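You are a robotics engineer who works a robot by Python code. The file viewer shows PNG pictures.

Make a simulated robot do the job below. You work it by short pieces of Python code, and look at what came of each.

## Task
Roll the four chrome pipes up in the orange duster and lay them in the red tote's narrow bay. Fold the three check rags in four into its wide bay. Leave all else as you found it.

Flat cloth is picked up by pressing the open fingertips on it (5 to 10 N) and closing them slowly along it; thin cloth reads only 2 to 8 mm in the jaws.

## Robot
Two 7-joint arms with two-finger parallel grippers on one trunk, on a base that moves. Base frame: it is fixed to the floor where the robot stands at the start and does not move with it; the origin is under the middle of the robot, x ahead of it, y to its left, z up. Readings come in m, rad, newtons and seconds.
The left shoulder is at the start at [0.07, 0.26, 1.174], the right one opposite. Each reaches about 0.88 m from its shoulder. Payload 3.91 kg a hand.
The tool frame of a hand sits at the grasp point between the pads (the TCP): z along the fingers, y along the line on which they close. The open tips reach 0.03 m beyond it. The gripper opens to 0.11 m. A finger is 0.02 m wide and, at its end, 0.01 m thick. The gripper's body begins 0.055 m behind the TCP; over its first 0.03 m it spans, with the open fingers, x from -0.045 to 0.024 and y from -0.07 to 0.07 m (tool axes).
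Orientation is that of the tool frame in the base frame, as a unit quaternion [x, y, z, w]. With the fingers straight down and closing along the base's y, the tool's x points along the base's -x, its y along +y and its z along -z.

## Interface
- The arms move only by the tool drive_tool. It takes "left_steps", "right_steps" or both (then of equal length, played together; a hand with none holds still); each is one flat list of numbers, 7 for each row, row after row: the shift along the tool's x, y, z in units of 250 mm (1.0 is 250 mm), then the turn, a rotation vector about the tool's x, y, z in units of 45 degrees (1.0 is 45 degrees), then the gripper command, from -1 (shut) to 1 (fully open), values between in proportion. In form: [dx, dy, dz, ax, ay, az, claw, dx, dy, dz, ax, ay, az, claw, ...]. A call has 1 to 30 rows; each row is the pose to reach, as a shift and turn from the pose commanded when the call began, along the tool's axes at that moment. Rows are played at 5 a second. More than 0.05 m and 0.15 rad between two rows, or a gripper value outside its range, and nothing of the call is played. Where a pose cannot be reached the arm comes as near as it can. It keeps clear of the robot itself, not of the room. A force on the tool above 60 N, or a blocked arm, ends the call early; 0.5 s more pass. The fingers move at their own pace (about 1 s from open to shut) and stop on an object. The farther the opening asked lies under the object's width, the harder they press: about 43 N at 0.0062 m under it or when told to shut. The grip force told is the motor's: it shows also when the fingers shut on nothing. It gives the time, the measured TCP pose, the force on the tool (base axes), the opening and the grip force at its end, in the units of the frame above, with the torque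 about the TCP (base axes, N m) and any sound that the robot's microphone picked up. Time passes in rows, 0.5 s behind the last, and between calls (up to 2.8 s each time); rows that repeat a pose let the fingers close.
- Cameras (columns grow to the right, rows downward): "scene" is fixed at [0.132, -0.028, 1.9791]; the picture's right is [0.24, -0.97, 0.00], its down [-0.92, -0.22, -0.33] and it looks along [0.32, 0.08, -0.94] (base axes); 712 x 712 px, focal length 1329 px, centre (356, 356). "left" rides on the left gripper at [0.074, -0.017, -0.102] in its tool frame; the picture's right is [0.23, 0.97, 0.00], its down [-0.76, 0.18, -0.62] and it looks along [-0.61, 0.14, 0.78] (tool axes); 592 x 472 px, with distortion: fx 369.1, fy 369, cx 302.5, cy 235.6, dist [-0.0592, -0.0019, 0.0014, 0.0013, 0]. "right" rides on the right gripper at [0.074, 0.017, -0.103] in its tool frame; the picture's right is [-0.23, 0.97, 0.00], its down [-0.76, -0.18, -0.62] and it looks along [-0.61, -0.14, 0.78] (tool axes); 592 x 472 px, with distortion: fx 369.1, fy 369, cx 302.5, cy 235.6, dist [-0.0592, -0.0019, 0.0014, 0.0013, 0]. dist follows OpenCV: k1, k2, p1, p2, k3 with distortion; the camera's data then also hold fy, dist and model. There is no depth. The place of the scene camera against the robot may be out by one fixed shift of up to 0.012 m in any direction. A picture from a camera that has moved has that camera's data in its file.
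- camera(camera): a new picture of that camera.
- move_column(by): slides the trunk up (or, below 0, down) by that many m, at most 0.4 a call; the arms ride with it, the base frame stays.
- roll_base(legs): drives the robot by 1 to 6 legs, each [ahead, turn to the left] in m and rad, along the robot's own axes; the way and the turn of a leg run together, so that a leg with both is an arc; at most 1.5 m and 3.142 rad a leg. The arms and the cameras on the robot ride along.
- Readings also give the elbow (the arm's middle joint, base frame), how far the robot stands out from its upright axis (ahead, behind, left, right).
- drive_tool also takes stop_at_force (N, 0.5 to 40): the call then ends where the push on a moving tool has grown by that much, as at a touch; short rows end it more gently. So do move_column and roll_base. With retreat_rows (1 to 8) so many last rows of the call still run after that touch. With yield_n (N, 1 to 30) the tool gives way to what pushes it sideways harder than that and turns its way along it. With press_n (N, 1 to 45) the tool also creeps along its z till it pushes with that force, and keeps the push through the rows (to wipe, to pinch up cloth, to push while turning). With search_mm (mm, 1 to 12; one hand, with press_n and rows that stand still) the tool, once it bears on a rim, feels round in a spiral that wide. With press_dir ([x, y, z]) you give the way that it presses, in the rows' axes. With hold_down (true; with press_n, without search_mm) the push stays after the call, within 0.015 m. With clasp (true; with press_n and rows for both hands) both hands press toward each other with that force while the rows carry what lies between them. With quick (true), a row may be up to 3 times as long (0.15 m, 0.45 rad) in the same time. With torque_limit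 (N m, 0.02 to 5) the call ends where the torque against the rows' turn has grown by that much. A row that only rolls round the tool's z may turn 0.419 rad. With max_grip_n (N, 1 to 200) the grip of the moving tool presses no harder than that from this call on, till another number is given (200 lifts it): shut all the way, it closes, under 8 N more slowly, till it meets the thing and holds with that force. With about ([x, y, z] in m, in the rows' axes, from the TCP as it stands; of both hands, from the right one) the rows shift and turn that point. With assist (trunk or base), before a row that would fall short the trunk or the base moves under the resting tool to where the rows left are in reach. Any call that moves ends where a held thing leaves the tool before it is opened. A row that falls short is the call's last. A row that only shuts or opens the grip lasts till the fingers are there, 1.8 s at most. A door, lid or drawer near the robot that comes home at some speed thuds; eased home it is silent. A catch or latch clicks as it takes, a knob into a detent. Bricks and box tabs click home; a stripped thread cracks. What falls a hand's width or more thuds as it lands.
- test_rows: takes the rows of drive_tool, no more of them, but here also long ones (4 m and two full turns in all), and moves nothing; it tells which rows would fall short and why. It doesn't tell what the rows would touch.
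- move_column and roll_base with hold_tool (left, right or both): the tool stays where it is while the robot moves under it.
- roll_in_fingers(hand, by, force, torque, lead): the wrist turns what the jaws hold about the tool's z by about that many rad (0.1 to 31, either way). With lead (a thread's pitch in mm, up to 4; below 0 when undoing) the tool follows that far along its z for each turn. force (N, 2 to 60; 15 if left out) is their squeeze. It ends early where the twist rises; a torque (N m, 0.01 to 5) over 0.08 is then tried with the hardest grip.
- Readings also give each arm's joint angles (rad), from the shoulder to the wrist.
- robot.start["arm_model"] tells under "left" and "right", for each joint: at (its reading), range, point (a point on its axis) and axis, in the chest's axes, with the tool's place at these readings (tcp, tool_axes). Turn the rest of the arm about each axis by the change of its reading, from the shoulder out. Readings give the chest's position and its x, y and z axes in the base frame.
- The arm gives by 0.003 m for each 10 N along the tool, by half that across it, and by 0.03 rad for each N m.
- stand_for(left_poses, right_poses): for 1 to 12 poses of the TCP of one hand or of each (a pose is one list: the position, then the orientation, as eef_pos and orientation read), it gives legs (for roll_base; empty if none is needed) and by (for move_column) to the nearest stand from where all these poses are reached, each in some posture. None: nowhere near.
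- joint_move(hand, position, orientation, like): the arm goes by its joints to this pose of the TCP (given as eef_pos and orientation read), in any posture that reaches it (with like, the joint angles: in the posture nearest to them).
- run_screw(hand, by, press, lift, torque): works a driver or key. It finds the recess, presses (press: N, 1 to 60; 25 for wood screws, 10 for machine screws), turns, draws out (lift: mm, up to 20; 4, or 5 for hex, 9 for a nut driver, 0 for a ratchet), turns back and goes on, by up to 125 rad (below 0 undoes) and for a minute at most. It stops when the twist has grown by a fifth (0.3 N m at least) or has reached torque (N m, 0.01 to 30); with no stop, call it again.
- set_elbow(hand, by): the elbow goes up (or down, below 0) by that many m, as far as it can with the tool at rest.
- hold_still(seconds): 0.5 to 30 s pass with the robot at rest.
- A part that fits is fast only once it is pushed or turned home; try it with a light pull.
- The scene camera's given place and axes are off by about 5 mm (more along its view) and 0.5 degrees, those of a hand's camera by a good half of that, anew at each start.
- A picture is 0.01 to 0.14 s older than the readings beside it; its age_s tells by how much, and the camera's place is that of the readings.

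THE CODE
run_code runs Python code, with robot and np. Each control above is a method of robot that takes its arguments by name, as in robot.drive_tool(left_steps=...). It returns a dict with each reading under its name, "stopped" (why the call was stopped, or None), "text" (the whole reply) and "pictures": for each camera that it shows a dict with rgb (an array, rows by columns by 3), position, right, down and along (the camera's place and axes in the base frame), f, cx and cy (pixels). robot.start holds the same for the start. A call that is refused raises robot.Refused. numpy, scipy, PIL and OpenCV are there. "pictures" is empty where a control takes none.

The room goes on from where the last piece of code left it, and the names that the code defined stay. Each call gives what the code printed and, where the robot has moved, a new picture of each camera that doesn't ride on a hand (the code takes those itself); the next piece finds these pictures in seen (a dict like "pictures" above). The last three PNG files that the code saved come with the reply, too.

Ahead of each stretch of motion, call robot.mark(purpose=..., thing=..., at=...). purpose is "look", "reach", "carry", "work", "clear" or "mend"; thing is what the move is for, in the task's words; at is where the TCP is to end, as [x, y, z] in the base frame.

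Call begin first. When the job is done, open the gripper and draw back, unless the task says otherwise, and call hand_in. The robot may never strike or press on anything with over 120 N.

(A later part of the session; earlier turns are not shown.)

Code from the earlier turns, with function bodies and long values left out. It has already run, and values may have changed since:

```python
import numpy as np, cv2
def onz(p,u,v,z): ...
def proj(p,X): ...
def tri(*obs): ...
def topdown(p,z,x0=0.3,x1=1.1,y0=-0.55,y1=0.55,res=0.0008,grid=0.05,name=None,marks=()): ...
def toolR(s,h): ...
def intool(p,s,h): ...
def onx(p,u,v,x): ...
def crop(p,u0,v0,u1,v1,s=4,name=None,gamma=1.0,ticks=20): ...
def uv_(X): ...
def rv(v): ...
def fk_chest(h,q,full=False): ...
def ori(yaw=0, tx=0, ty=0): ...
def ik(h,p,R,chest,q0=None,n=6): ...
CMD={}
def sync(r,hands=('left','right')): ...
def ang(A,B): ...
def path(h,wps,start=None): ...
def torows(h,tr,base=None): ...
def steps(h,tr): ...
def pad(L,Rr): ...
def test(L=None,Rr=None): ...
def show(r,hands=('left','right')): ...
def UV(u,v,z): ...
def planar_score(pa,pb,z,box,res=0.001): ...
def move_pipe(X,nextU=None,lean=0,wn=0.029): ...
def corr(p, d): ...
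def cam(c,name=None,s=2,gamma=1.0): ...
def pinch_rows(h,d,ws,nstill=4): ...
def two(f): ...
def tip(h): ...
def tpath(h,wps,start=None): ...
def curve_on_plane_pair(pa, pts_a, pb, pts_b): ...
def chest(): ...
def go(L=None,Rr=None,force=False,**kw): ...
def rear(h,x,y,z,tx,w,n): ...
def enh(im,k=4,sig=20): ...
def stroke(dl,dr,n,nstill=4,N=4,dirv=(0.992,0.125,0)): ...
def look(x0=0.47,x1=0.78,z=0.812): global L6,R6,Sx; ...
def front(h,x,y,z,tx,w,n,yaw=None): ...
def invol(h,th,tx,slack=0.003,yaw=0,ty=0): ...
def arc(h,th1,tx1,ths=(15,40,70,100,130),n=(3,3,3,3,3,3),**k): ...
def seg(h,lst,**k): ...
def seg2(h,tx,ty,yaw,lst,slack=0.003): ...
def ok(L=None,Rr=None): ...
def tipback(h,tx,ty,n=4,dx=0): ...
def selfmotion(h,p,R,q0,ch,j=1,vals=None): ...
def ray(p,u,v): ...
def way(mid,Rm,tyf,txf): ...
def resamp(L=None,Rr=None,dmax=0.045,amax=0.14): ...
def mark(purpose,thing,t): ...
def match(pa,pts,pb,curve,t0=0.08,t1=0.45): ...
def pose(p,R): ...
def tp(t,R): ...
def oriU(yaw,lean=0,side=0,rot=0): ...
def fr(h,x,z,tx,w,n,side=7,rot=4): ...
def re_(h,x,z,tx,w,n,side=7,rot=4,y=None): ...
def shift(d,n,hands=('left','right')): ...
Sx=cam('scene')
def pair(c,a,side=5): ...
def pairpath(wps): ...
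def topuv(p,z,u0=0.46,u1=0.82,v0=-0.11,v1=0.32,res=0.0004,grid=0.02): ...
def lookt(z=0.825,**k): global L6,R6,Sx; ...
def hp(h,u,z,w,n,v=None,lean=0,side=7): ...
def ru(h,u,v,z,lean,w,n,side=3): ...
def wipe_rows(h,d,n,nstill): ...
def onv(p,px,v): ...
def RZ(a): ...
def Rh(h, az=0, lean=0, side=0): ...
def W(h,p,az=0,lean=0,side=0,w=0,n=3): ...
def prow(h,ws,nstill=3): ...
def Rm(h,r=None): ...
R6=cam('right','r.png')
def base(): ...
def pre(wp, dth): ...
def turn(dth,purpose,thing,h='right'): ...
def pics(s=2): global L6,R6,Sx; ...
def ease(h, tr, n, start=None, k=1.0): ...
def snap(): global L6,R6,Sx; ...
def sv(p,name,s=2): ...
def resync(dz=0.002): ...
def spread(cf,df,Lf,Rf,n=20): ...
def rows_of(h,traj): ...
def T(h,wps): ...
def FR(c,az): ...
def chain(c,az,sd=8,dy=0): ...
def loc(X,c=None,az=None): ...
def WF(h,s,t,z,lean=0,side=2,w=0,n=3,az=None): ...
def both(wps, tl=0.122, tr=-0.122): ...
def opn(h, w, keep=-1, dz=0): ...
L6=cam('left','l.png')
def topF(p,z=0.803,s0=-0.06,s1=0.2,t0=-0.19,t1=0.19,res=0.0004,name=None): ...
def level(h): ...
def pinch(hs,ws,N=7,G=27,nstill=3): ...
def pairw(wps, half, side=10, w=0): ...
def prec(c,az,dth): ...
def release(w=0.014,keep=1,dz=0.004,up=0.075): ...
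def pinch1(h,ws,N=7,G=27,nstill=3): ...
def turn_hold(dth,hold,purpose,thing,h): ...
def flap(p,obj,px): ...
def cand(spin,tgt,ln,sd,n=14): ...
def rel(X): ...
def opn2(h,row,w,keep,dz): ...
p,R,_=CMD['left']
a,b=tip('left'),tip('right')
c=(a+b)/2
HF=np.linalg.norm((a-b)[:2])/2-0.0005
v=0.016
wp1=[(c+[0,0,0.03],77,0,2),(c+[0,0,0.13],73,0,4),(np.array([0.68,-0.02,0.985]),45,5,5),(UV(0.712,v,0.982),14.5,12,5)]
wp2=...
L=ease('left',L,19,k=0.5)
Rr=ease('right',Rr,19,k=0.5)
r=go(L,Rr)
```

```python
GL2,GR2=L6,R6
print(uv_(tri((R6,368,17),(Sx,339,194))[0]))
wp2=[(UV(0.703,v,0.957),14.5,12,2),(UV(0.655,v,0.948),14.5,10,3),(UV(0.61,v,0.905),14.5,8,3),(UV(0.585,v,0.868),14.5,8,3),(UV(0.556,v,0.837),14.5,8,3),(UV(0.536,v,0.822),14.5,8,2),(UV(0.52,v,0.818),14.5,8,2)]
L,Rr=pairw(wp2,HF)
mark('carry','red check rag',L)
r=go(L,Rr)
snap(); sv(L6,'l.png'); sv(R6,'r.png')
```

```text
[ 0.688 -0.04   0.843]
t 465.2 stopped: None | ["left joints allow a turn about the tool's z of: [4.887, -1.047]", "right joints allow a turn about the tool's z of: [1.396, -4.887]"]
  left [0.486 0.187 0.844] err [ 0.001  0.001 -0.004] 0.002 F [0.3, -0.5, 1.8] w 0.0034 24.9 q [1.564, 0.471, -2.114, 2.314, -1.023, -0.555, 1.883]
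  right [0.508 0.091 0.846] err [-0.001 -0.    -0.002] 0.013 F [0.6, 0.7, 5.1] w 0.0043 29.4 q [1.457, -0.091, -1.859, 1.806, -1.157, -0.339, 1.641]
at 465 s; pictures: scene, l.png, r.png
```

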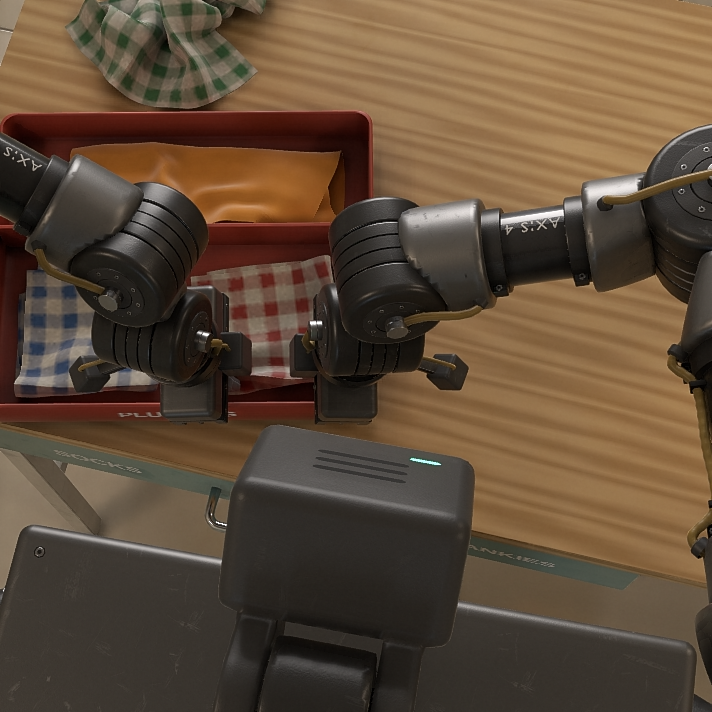

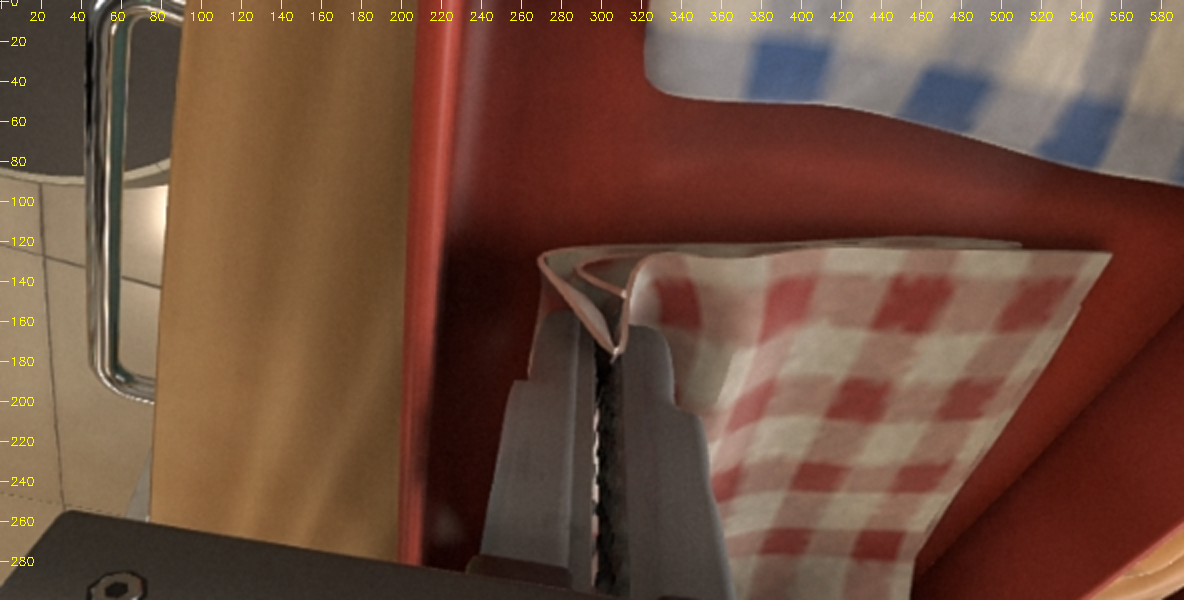

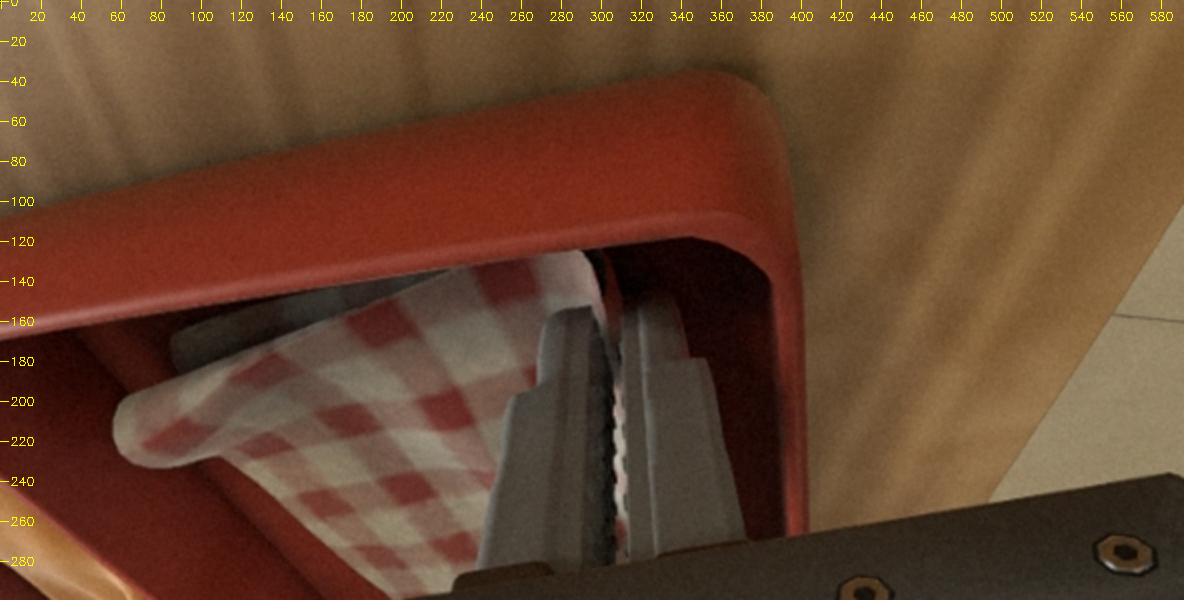

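```python
def release(w=0.014,keep=1,dz=0.005,up=0.075):
    out={}
    for h in ('left','right'):
        p0,R,w0=CMD[h]; o=opn(h,w,keep,dz+0.002); p,R,_=o
        out[h]=[(p0+[0,0,dz],R,w0),o,o]+[(p+[0,0,up*x],R,w) for x in (0.15,0.4,0.7,1.0)]
    return out['left'],out['right']
L,Rr=release()
mark('clear','red check rag',L)
r=go(L,Rr)
snap(); sv(L6,'l.png'); sv(R6,'r.png')
```

```text
t 467.3 stopped: None | ["left joints allow a turn about the tool's z of: [5.061, -0.873]", "right joints allow a turn about the tool's z of: [1.222, -4.887]"]
  left [0.479 0.186 0.924] err [ 0.001  0.002 -0.005] 0.002 F [-0.4, 0.6, -0.9] w 0.0144 0.0 q [1.792, 0.449, -2.073, 2.482, -1.077, -0.394, 2.094]
  right [0.502 0.088 0.925] err [-0.001 -0.001 -0.004] 0.008 F [-0.3, -0.3, -0.1] w 0.0142 0.1 q [1.66, -0.096, -1.801, 1.946, -1.178, -0.185, 1.812]
at 467 s; pictures: scene, l.png, r.png
```

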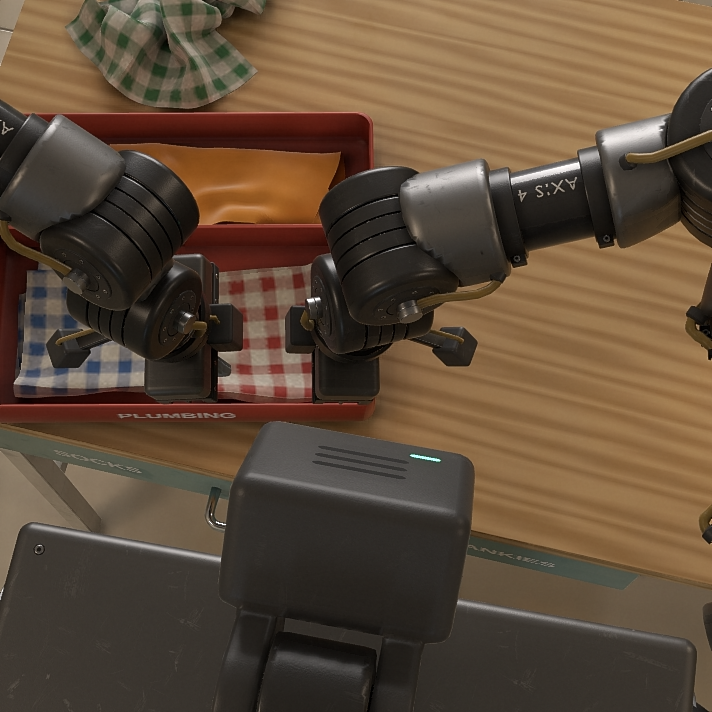

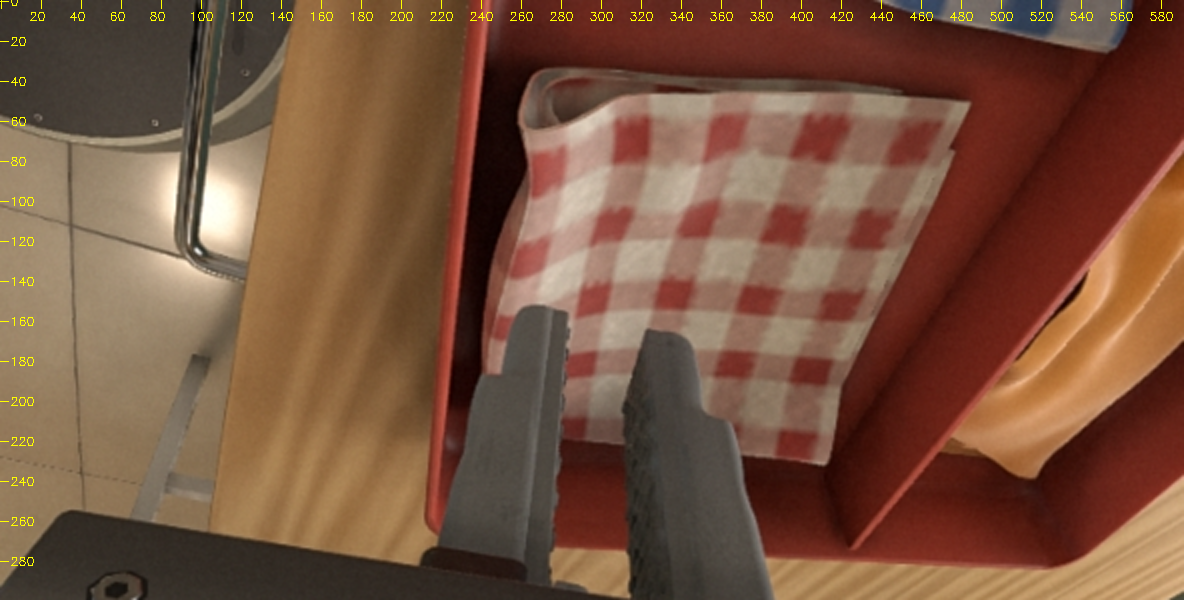

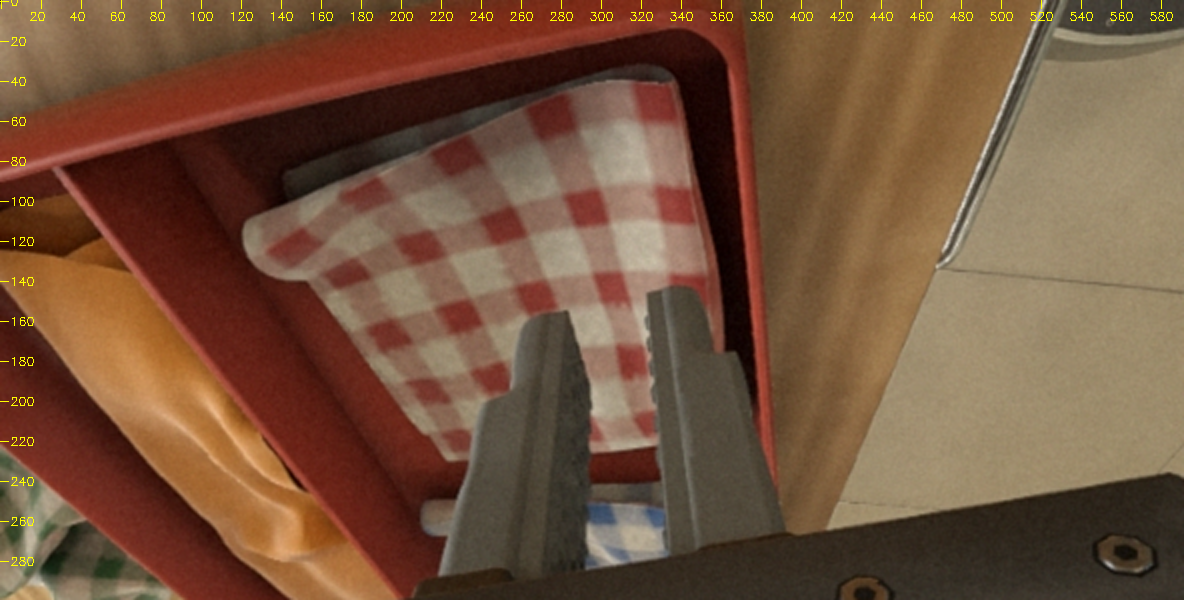

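```python
print(onz(GL2,421,71,0.801),onz(GR2,206,116,0.801),onz(Sx,257,72,0.801))
K=onz(GL2,421,71,0.801)
for p,px in [(GL2,(409,30)),(GL2,(494,33)),(GR2,(245,143)),(GR2,(188,155))]:
    a=onz(p,*px,0.801); print(a,np.linalg.norm(a-K).round(3),np.degrees(np.arctan2(*(a-K)[[1,0]])).round(0))
K=np.array([0.824,0.252,0.801])
for az,sd in [(140,20),(132,20),(125,20),(132,14),(-120,-18)]:
    if az>0: Pg=K+0.012*RZ(55)@[1,0,0]+0.026*RZ(143)@[1,0,0]
    else: Pg=K+0.026*RZ(55)@[1,0,0]+0.012*RZ(143)@[1,0,0]
    L=T('left',[W('left',[0.65,0.23,0.93],(az+14)/2,4,sd/2),W('left',[Pg[0]-0.01,Pg[1],0.89],az,0,sd),W('left',[Pg[0],Pg[1],0.805],az,0,sd)])
    print(az,sd,ok(L,None)[1][:200])
```

```text
[0.818 0.248 0.801] [0.817 0.245 0.801] [0.81  0.242 0.801]
[0.785 0.27  0.801] 0.04 146.0
[0.855 0.301 0.801] 0.065 56.0
[0.781 0.271 0.801] 0.044 148.0
[0.846 0.297 0.801] 0.056 60.0
140 20 left hand would fall short: row 2 (row 2: joint 5, 7 at its end (1 is at the shoulder); short by 0.028 m and 0.209 rad; another posture of the arm reaches the last pose; with assist the robot looks fo
132 20 every row is in reach
125 20 every row is in reach
132 14 every row is in reach
-120 -18 every row is in reach
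at 467 s; pictures: scene
```

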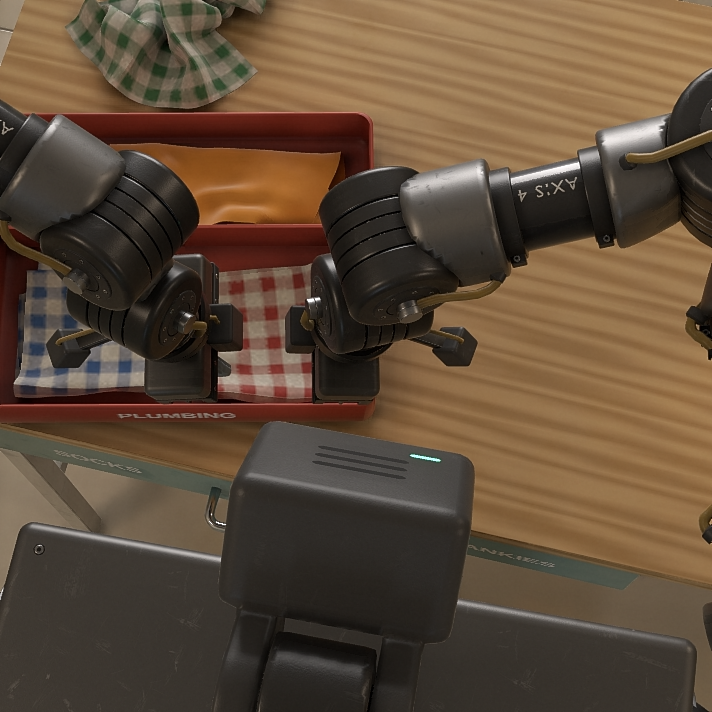

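```python
K=np.array([0.818,0.247,0.801]); e147=RZ(147)@[1,0,0]; e58=RZ(58)@[1,0,0]
Pg=K+0.027*e147+0.021*e58
L=tpath('left',[W('left',[0.62,0.21,0.93],60,5,11,0.035,7),W('left',[Pg[0]-0.02,Pg[1]-0.005,0.90],126,0,14,0.039,10),W('left',[Pg[0],Pg[1],0.84],131,0,14,0.039,3)])
Rr=tpath('right',[W('right',[0.56,-0.02,0.95],12,5,25,0.03,6),W('right',[0.63,-0.15,1.01],8,0,76,0.038,14)])
print(ok(L,Rr),steps('left',L),steps('right',Rr))
mark('reach','green check rag',L)
r=go(L,Rr)
snap(); sv(L6,'l.png'); print(Rm('left')[2,1])
```

```text
(True, 'every row is in reach') (np.float64(0.0273), np.float64(0.14)) (np.float64(0.0286), np.float64(0.08))
t 471.9 stopped: None | ["left joints allow a turn about the tool's z of: [6.283, -0.349]", "right joints allow a turn about the tool's z of: [2.094, -4.363]"]
  left [0.801 0.277 0.864] err [ 0.     0.002 -0.005] 0.003 F [-0.9, 0.5, -0.9] w 0.0383 0.1 q [1.527, 0.182, -1.967, 0.824, -1.183, 0.0, 2.913]
  right [ 0.634 -0.18   1.014] err [-0.    -0.001 -0.004] 0.012 F [-0.4, 0.3, 0.9] w 0.0358 0.0 q [1.255, 1.025, -1.513, 1.744, -0.426, 0.82, 0.97]
0.0010925889054200083
at 472 s; pictures: scene, l.png
```

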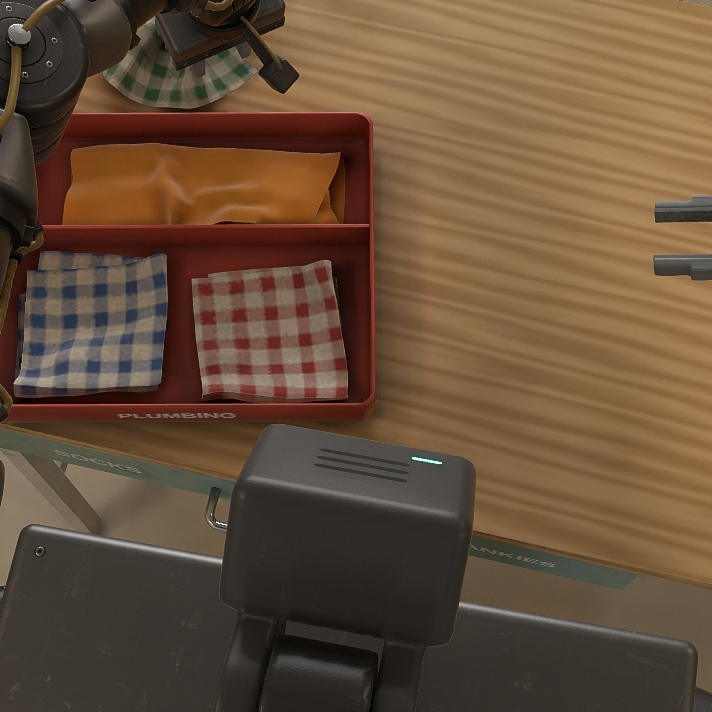

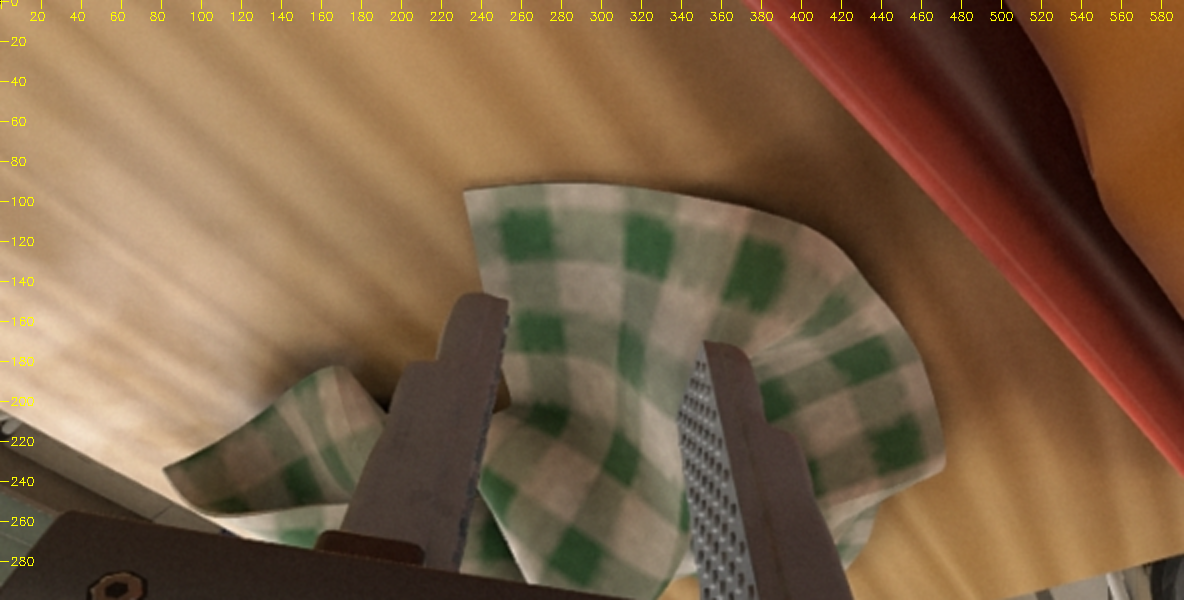

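```python
K=onz(L6,231,95,0.801); print(K,tri((L6,231,95),(GL2,421,71)))
for px in [(262,117),(324,122),(379,134),(269,166),(314,176),(300,91),(370,103),(253,200)]:
    X=onz(L6,*px,0.801); print(px,((X-K)@e147).round(3),((X-K)@e58).round(3))
print(((tip('left')-K)@e147).round(3),((tip('left')-K)@e58).round(3))
print(tri((L6,379,134),(GR2,262,167)))
```

```text
[0.824 0.25  0.801] (array([0.82 , 0.248, 0.802]), [0.0023, 0.0023])
(262, 117) 0.012 0.012
(324, 122) 0.04 0.016
(379, 134) 0.066 0.023
(269, 166) 0.012 0.042
(314, 176) 0.035 0.049
(300, 91) 0.03 -0.0
(370, 103) 0.061 0.007
(253, 200) -0.001 0.067
0.031 0.016
(array([0.777, 0.314, 0.787]), [0.0073, 0.0073])
at 472 s; pictures: none, as the robot has not moved
```

```python
K=np.array([0.823,0.2495,0.801]); Pg=K+0.027*e147+0.020*e58
CMD['left'][0]=CMD['left'][0]+[0,0.002,-0.003]
L=tpath('left',[W('left',[Pg[0],Pg[1],0.82],131,0,14,0.039,2),W('left',[Pg[0],Pg[1],0.807],131,0,14,0.039,2)])
mark('reach','green check rag',L)
r=go(L,None); print(Rm('left')[2,1])
robot.mark(purpose='work',thing='green check rag',at=[float(x) for x in CMD['left'][0]])
r=pinch1('left',(0.032,0.025,0.018,0.012,0,0),N=8); print(Rm('left')[2,1])
snap(); sv(L6,'l.png')
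```

```text
t 473.2 stopped: None | ["left joints allow a turn about the tool's z of: [6.283, -4.887]"]
  left [0.806 0.276 0.834] err [ 0.001 -0.001 -0.002] 0.006 F [-0.6, 0.1, -0.8] w 0.0383 0.0 q [1.436, 0.141, -1.881, 0.665, -1.176, -0.058, 2.791]
0.0020951535579625813
t 477.0 stopped: None | ["left joints allow a turn about the tool's z of: [6.283, -4.887]"]
  left [0.806 0.276 0.833] err [ 0.001 -0.001 -0.003] 0.008 F [0.4, 0.1, 8.9] w 0.0023 26.4 q [1.431, 0.148, -1.871, 0.672, -1.166, -0.07, 2.794]
-0.007485764358289529
at 477 s; pictures: scene, l.png
```

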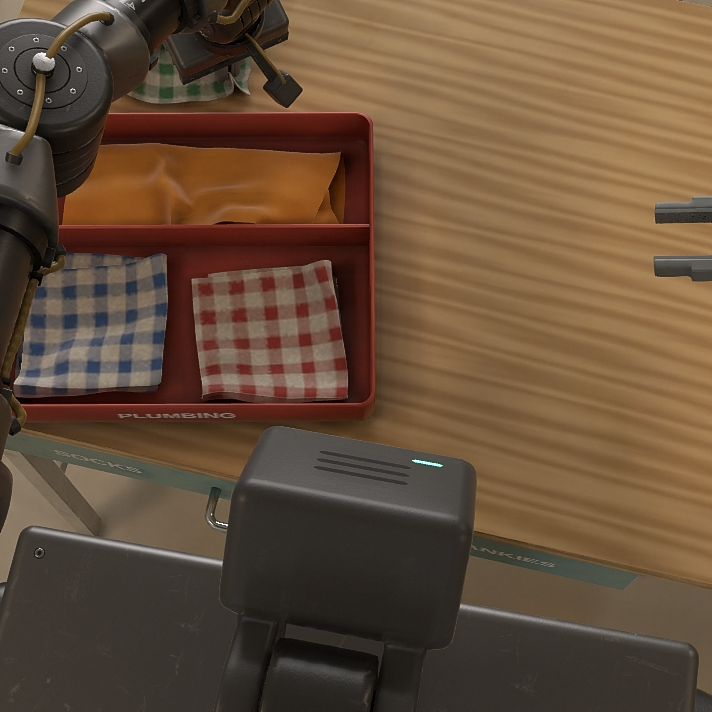

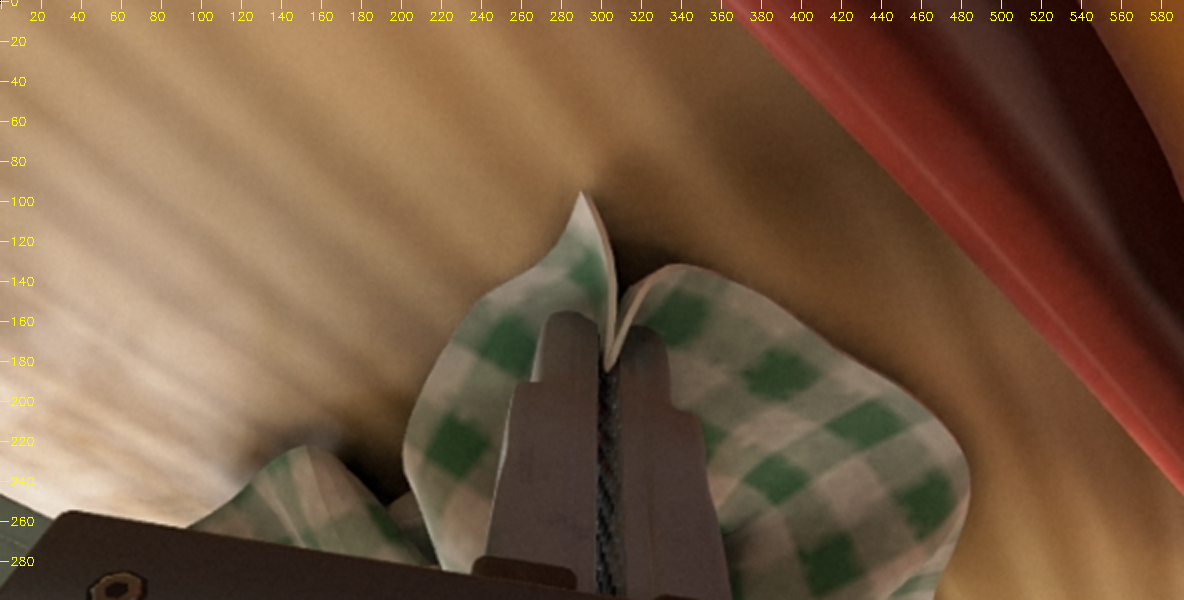

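```python
for ln in (10,4):
    L=tpath('left',[W('left',[0.815,0.29,0.88],128,0,16,0,2),W('left',[0.82,0.29,1.02],122,0,24,0,4),W('left',[0.78,0.22,1.21],116,2,26,0,5),W('left',[0.72,0.10,1.235],110,ln/2,20,0,4),W('left',[0.67,0.0,1.21],105,ln,16,0,3)])
    L=ease('left',L,24,k=0.7)
    print(ok(L,None),steps('left',L))
    if ok(L,None)[0]: break
```

```text
(False, "left hand would fall short: row 21, 22, 23, 24 (row 21: the arm would meet the robot's body; short by 0.022 m and 0.017 rad; the last pose is in reach with the trunk moved by 0.15 m; with assist the robot looks for a place from which the rows are in reach)") (np.float64(0.0553), np.float64(0.043))
(True, 'every row is in reach') (np.float64(0.0553), np.float64(0.043))
at 477 s; pictures: scene
```

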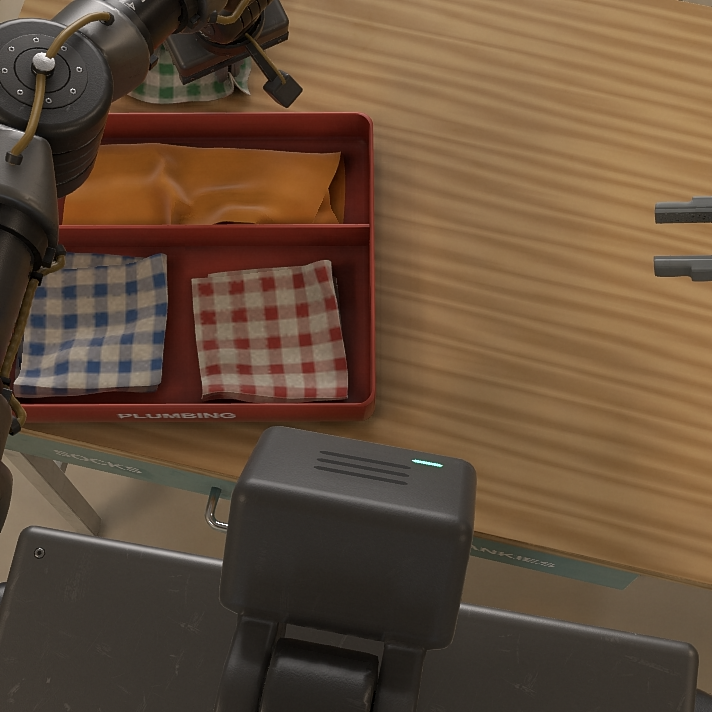

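```python
L=tpath('left',[W('left',[0.815,0.29,0.88],128,0,16,0,2),W('left',[0.82,0.29,1.02],122,0,24,0,4),W('left',[0.78,0.22,1.21],116,2,26,0,5),W('left',[0.72,0.10,1.235],110,2,19,0,4),W('left',[0.675,0.005,1.21],105,3,14,0,3)])
L=ease('left',L,27,k=0.6); print(ok(L,None),steps('left',L))
mark('carry','green check rag',L)
r=go(L,None)
snap(); sv(L6,'l.png'); sv(R6,'r.png'); crop(Sx,400,20,650,320,4,'b.png',0.7)
```

```text
(True, 'every row is in reach') (np.float64(0.0464), np.float64(0.037))
t 482.9 stopped: None | ["left joints allow a turn about the tool's z of: [0.698, 0.0]"]
  left [0.672 0.    1.234] err [ 0.004 -0.002 -0.005] 0.009 F [-1.0, 0.3, -0.8] w 0.0023 26.6 q [2.354, -0.264, -2.004, 1.1, -1.429, 0.717, 3.011]
OFF ['left']
at 484 s; pictures: scene, l.png, r.png, b.png
```

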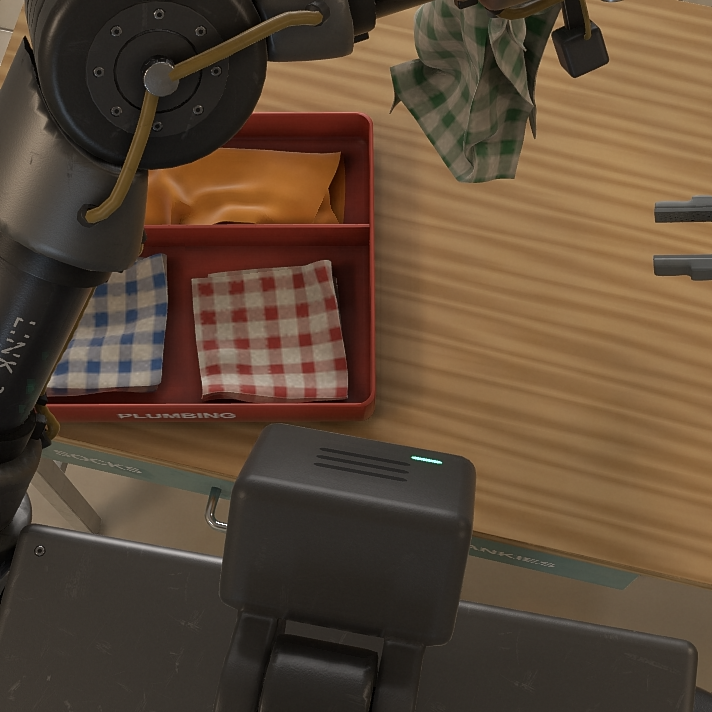

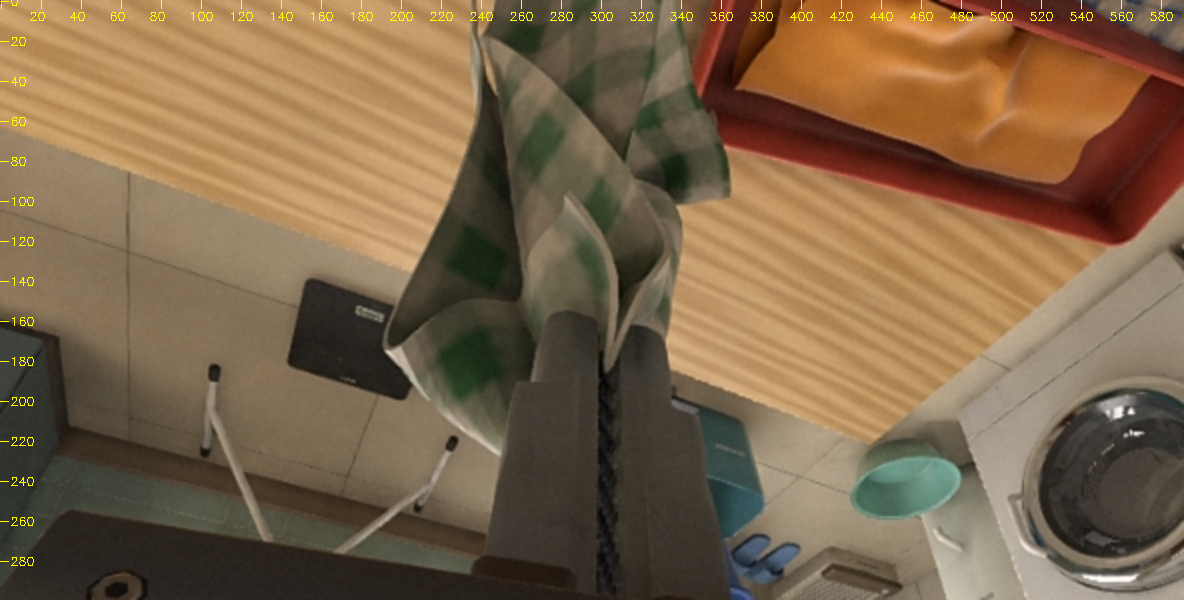

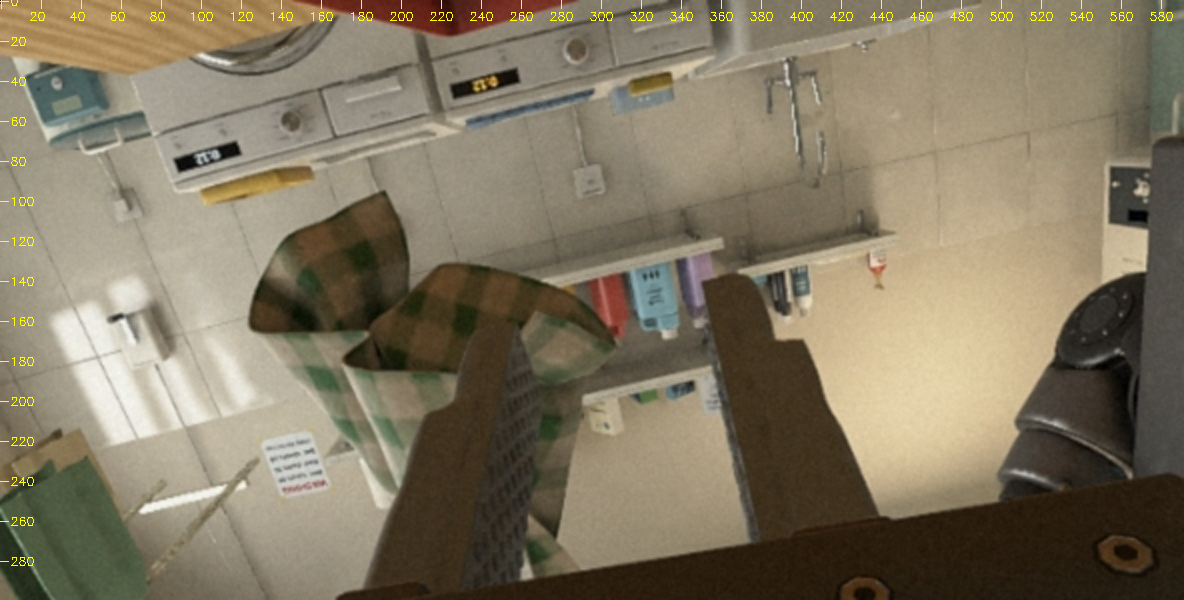

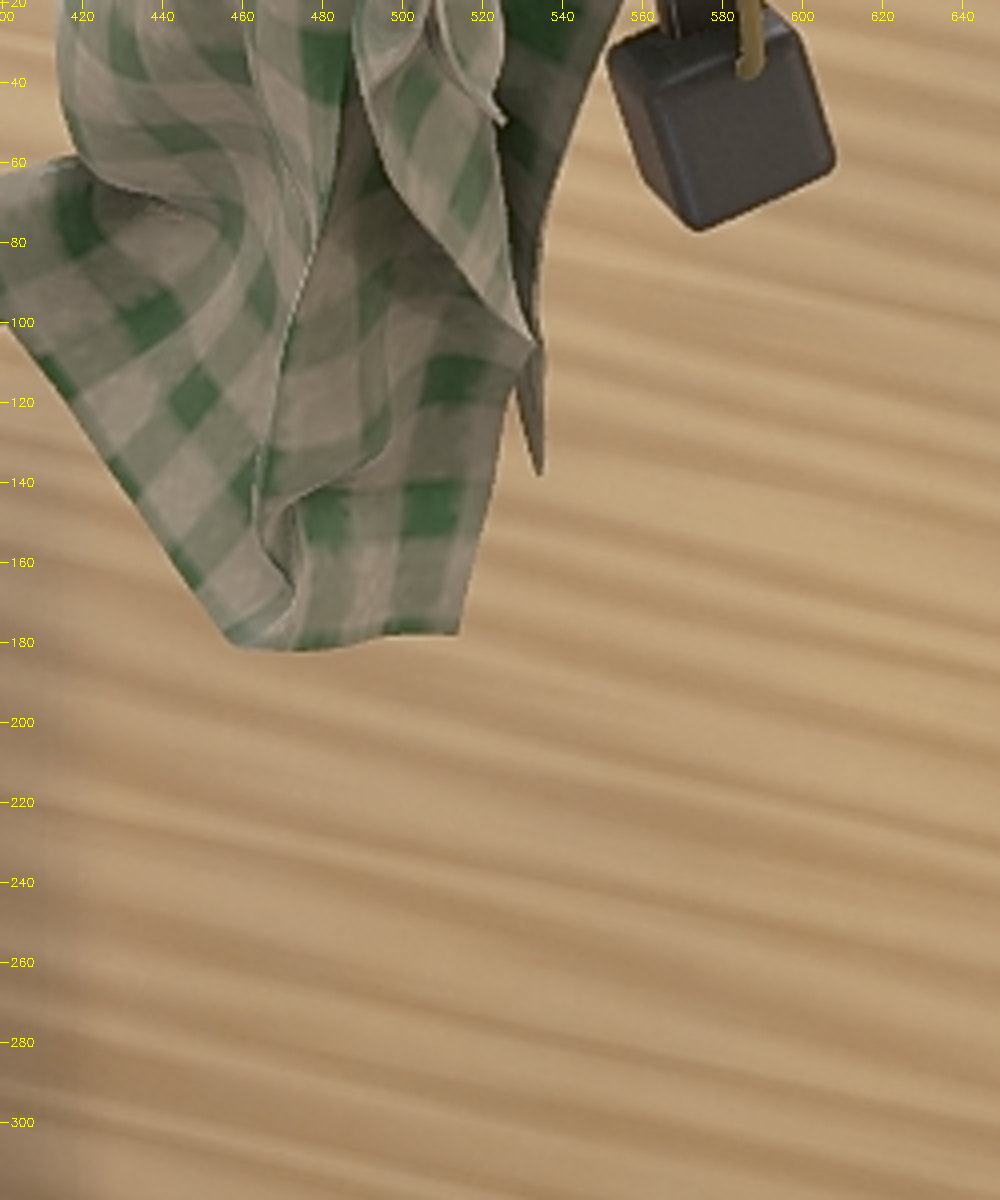

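```python
snap(); crop(R6,90,0,350,300,4,'r.png',0.8); crop(Sx,370,0,620,300,4,'b.png',0.7); crop(L6,170,0,400,240,4,'l.png',0.7)
print(tip('left'))
```

```text
[0.678 0.004 1.205]
at 484 s; pictures: r.png, b.png, l.png
```

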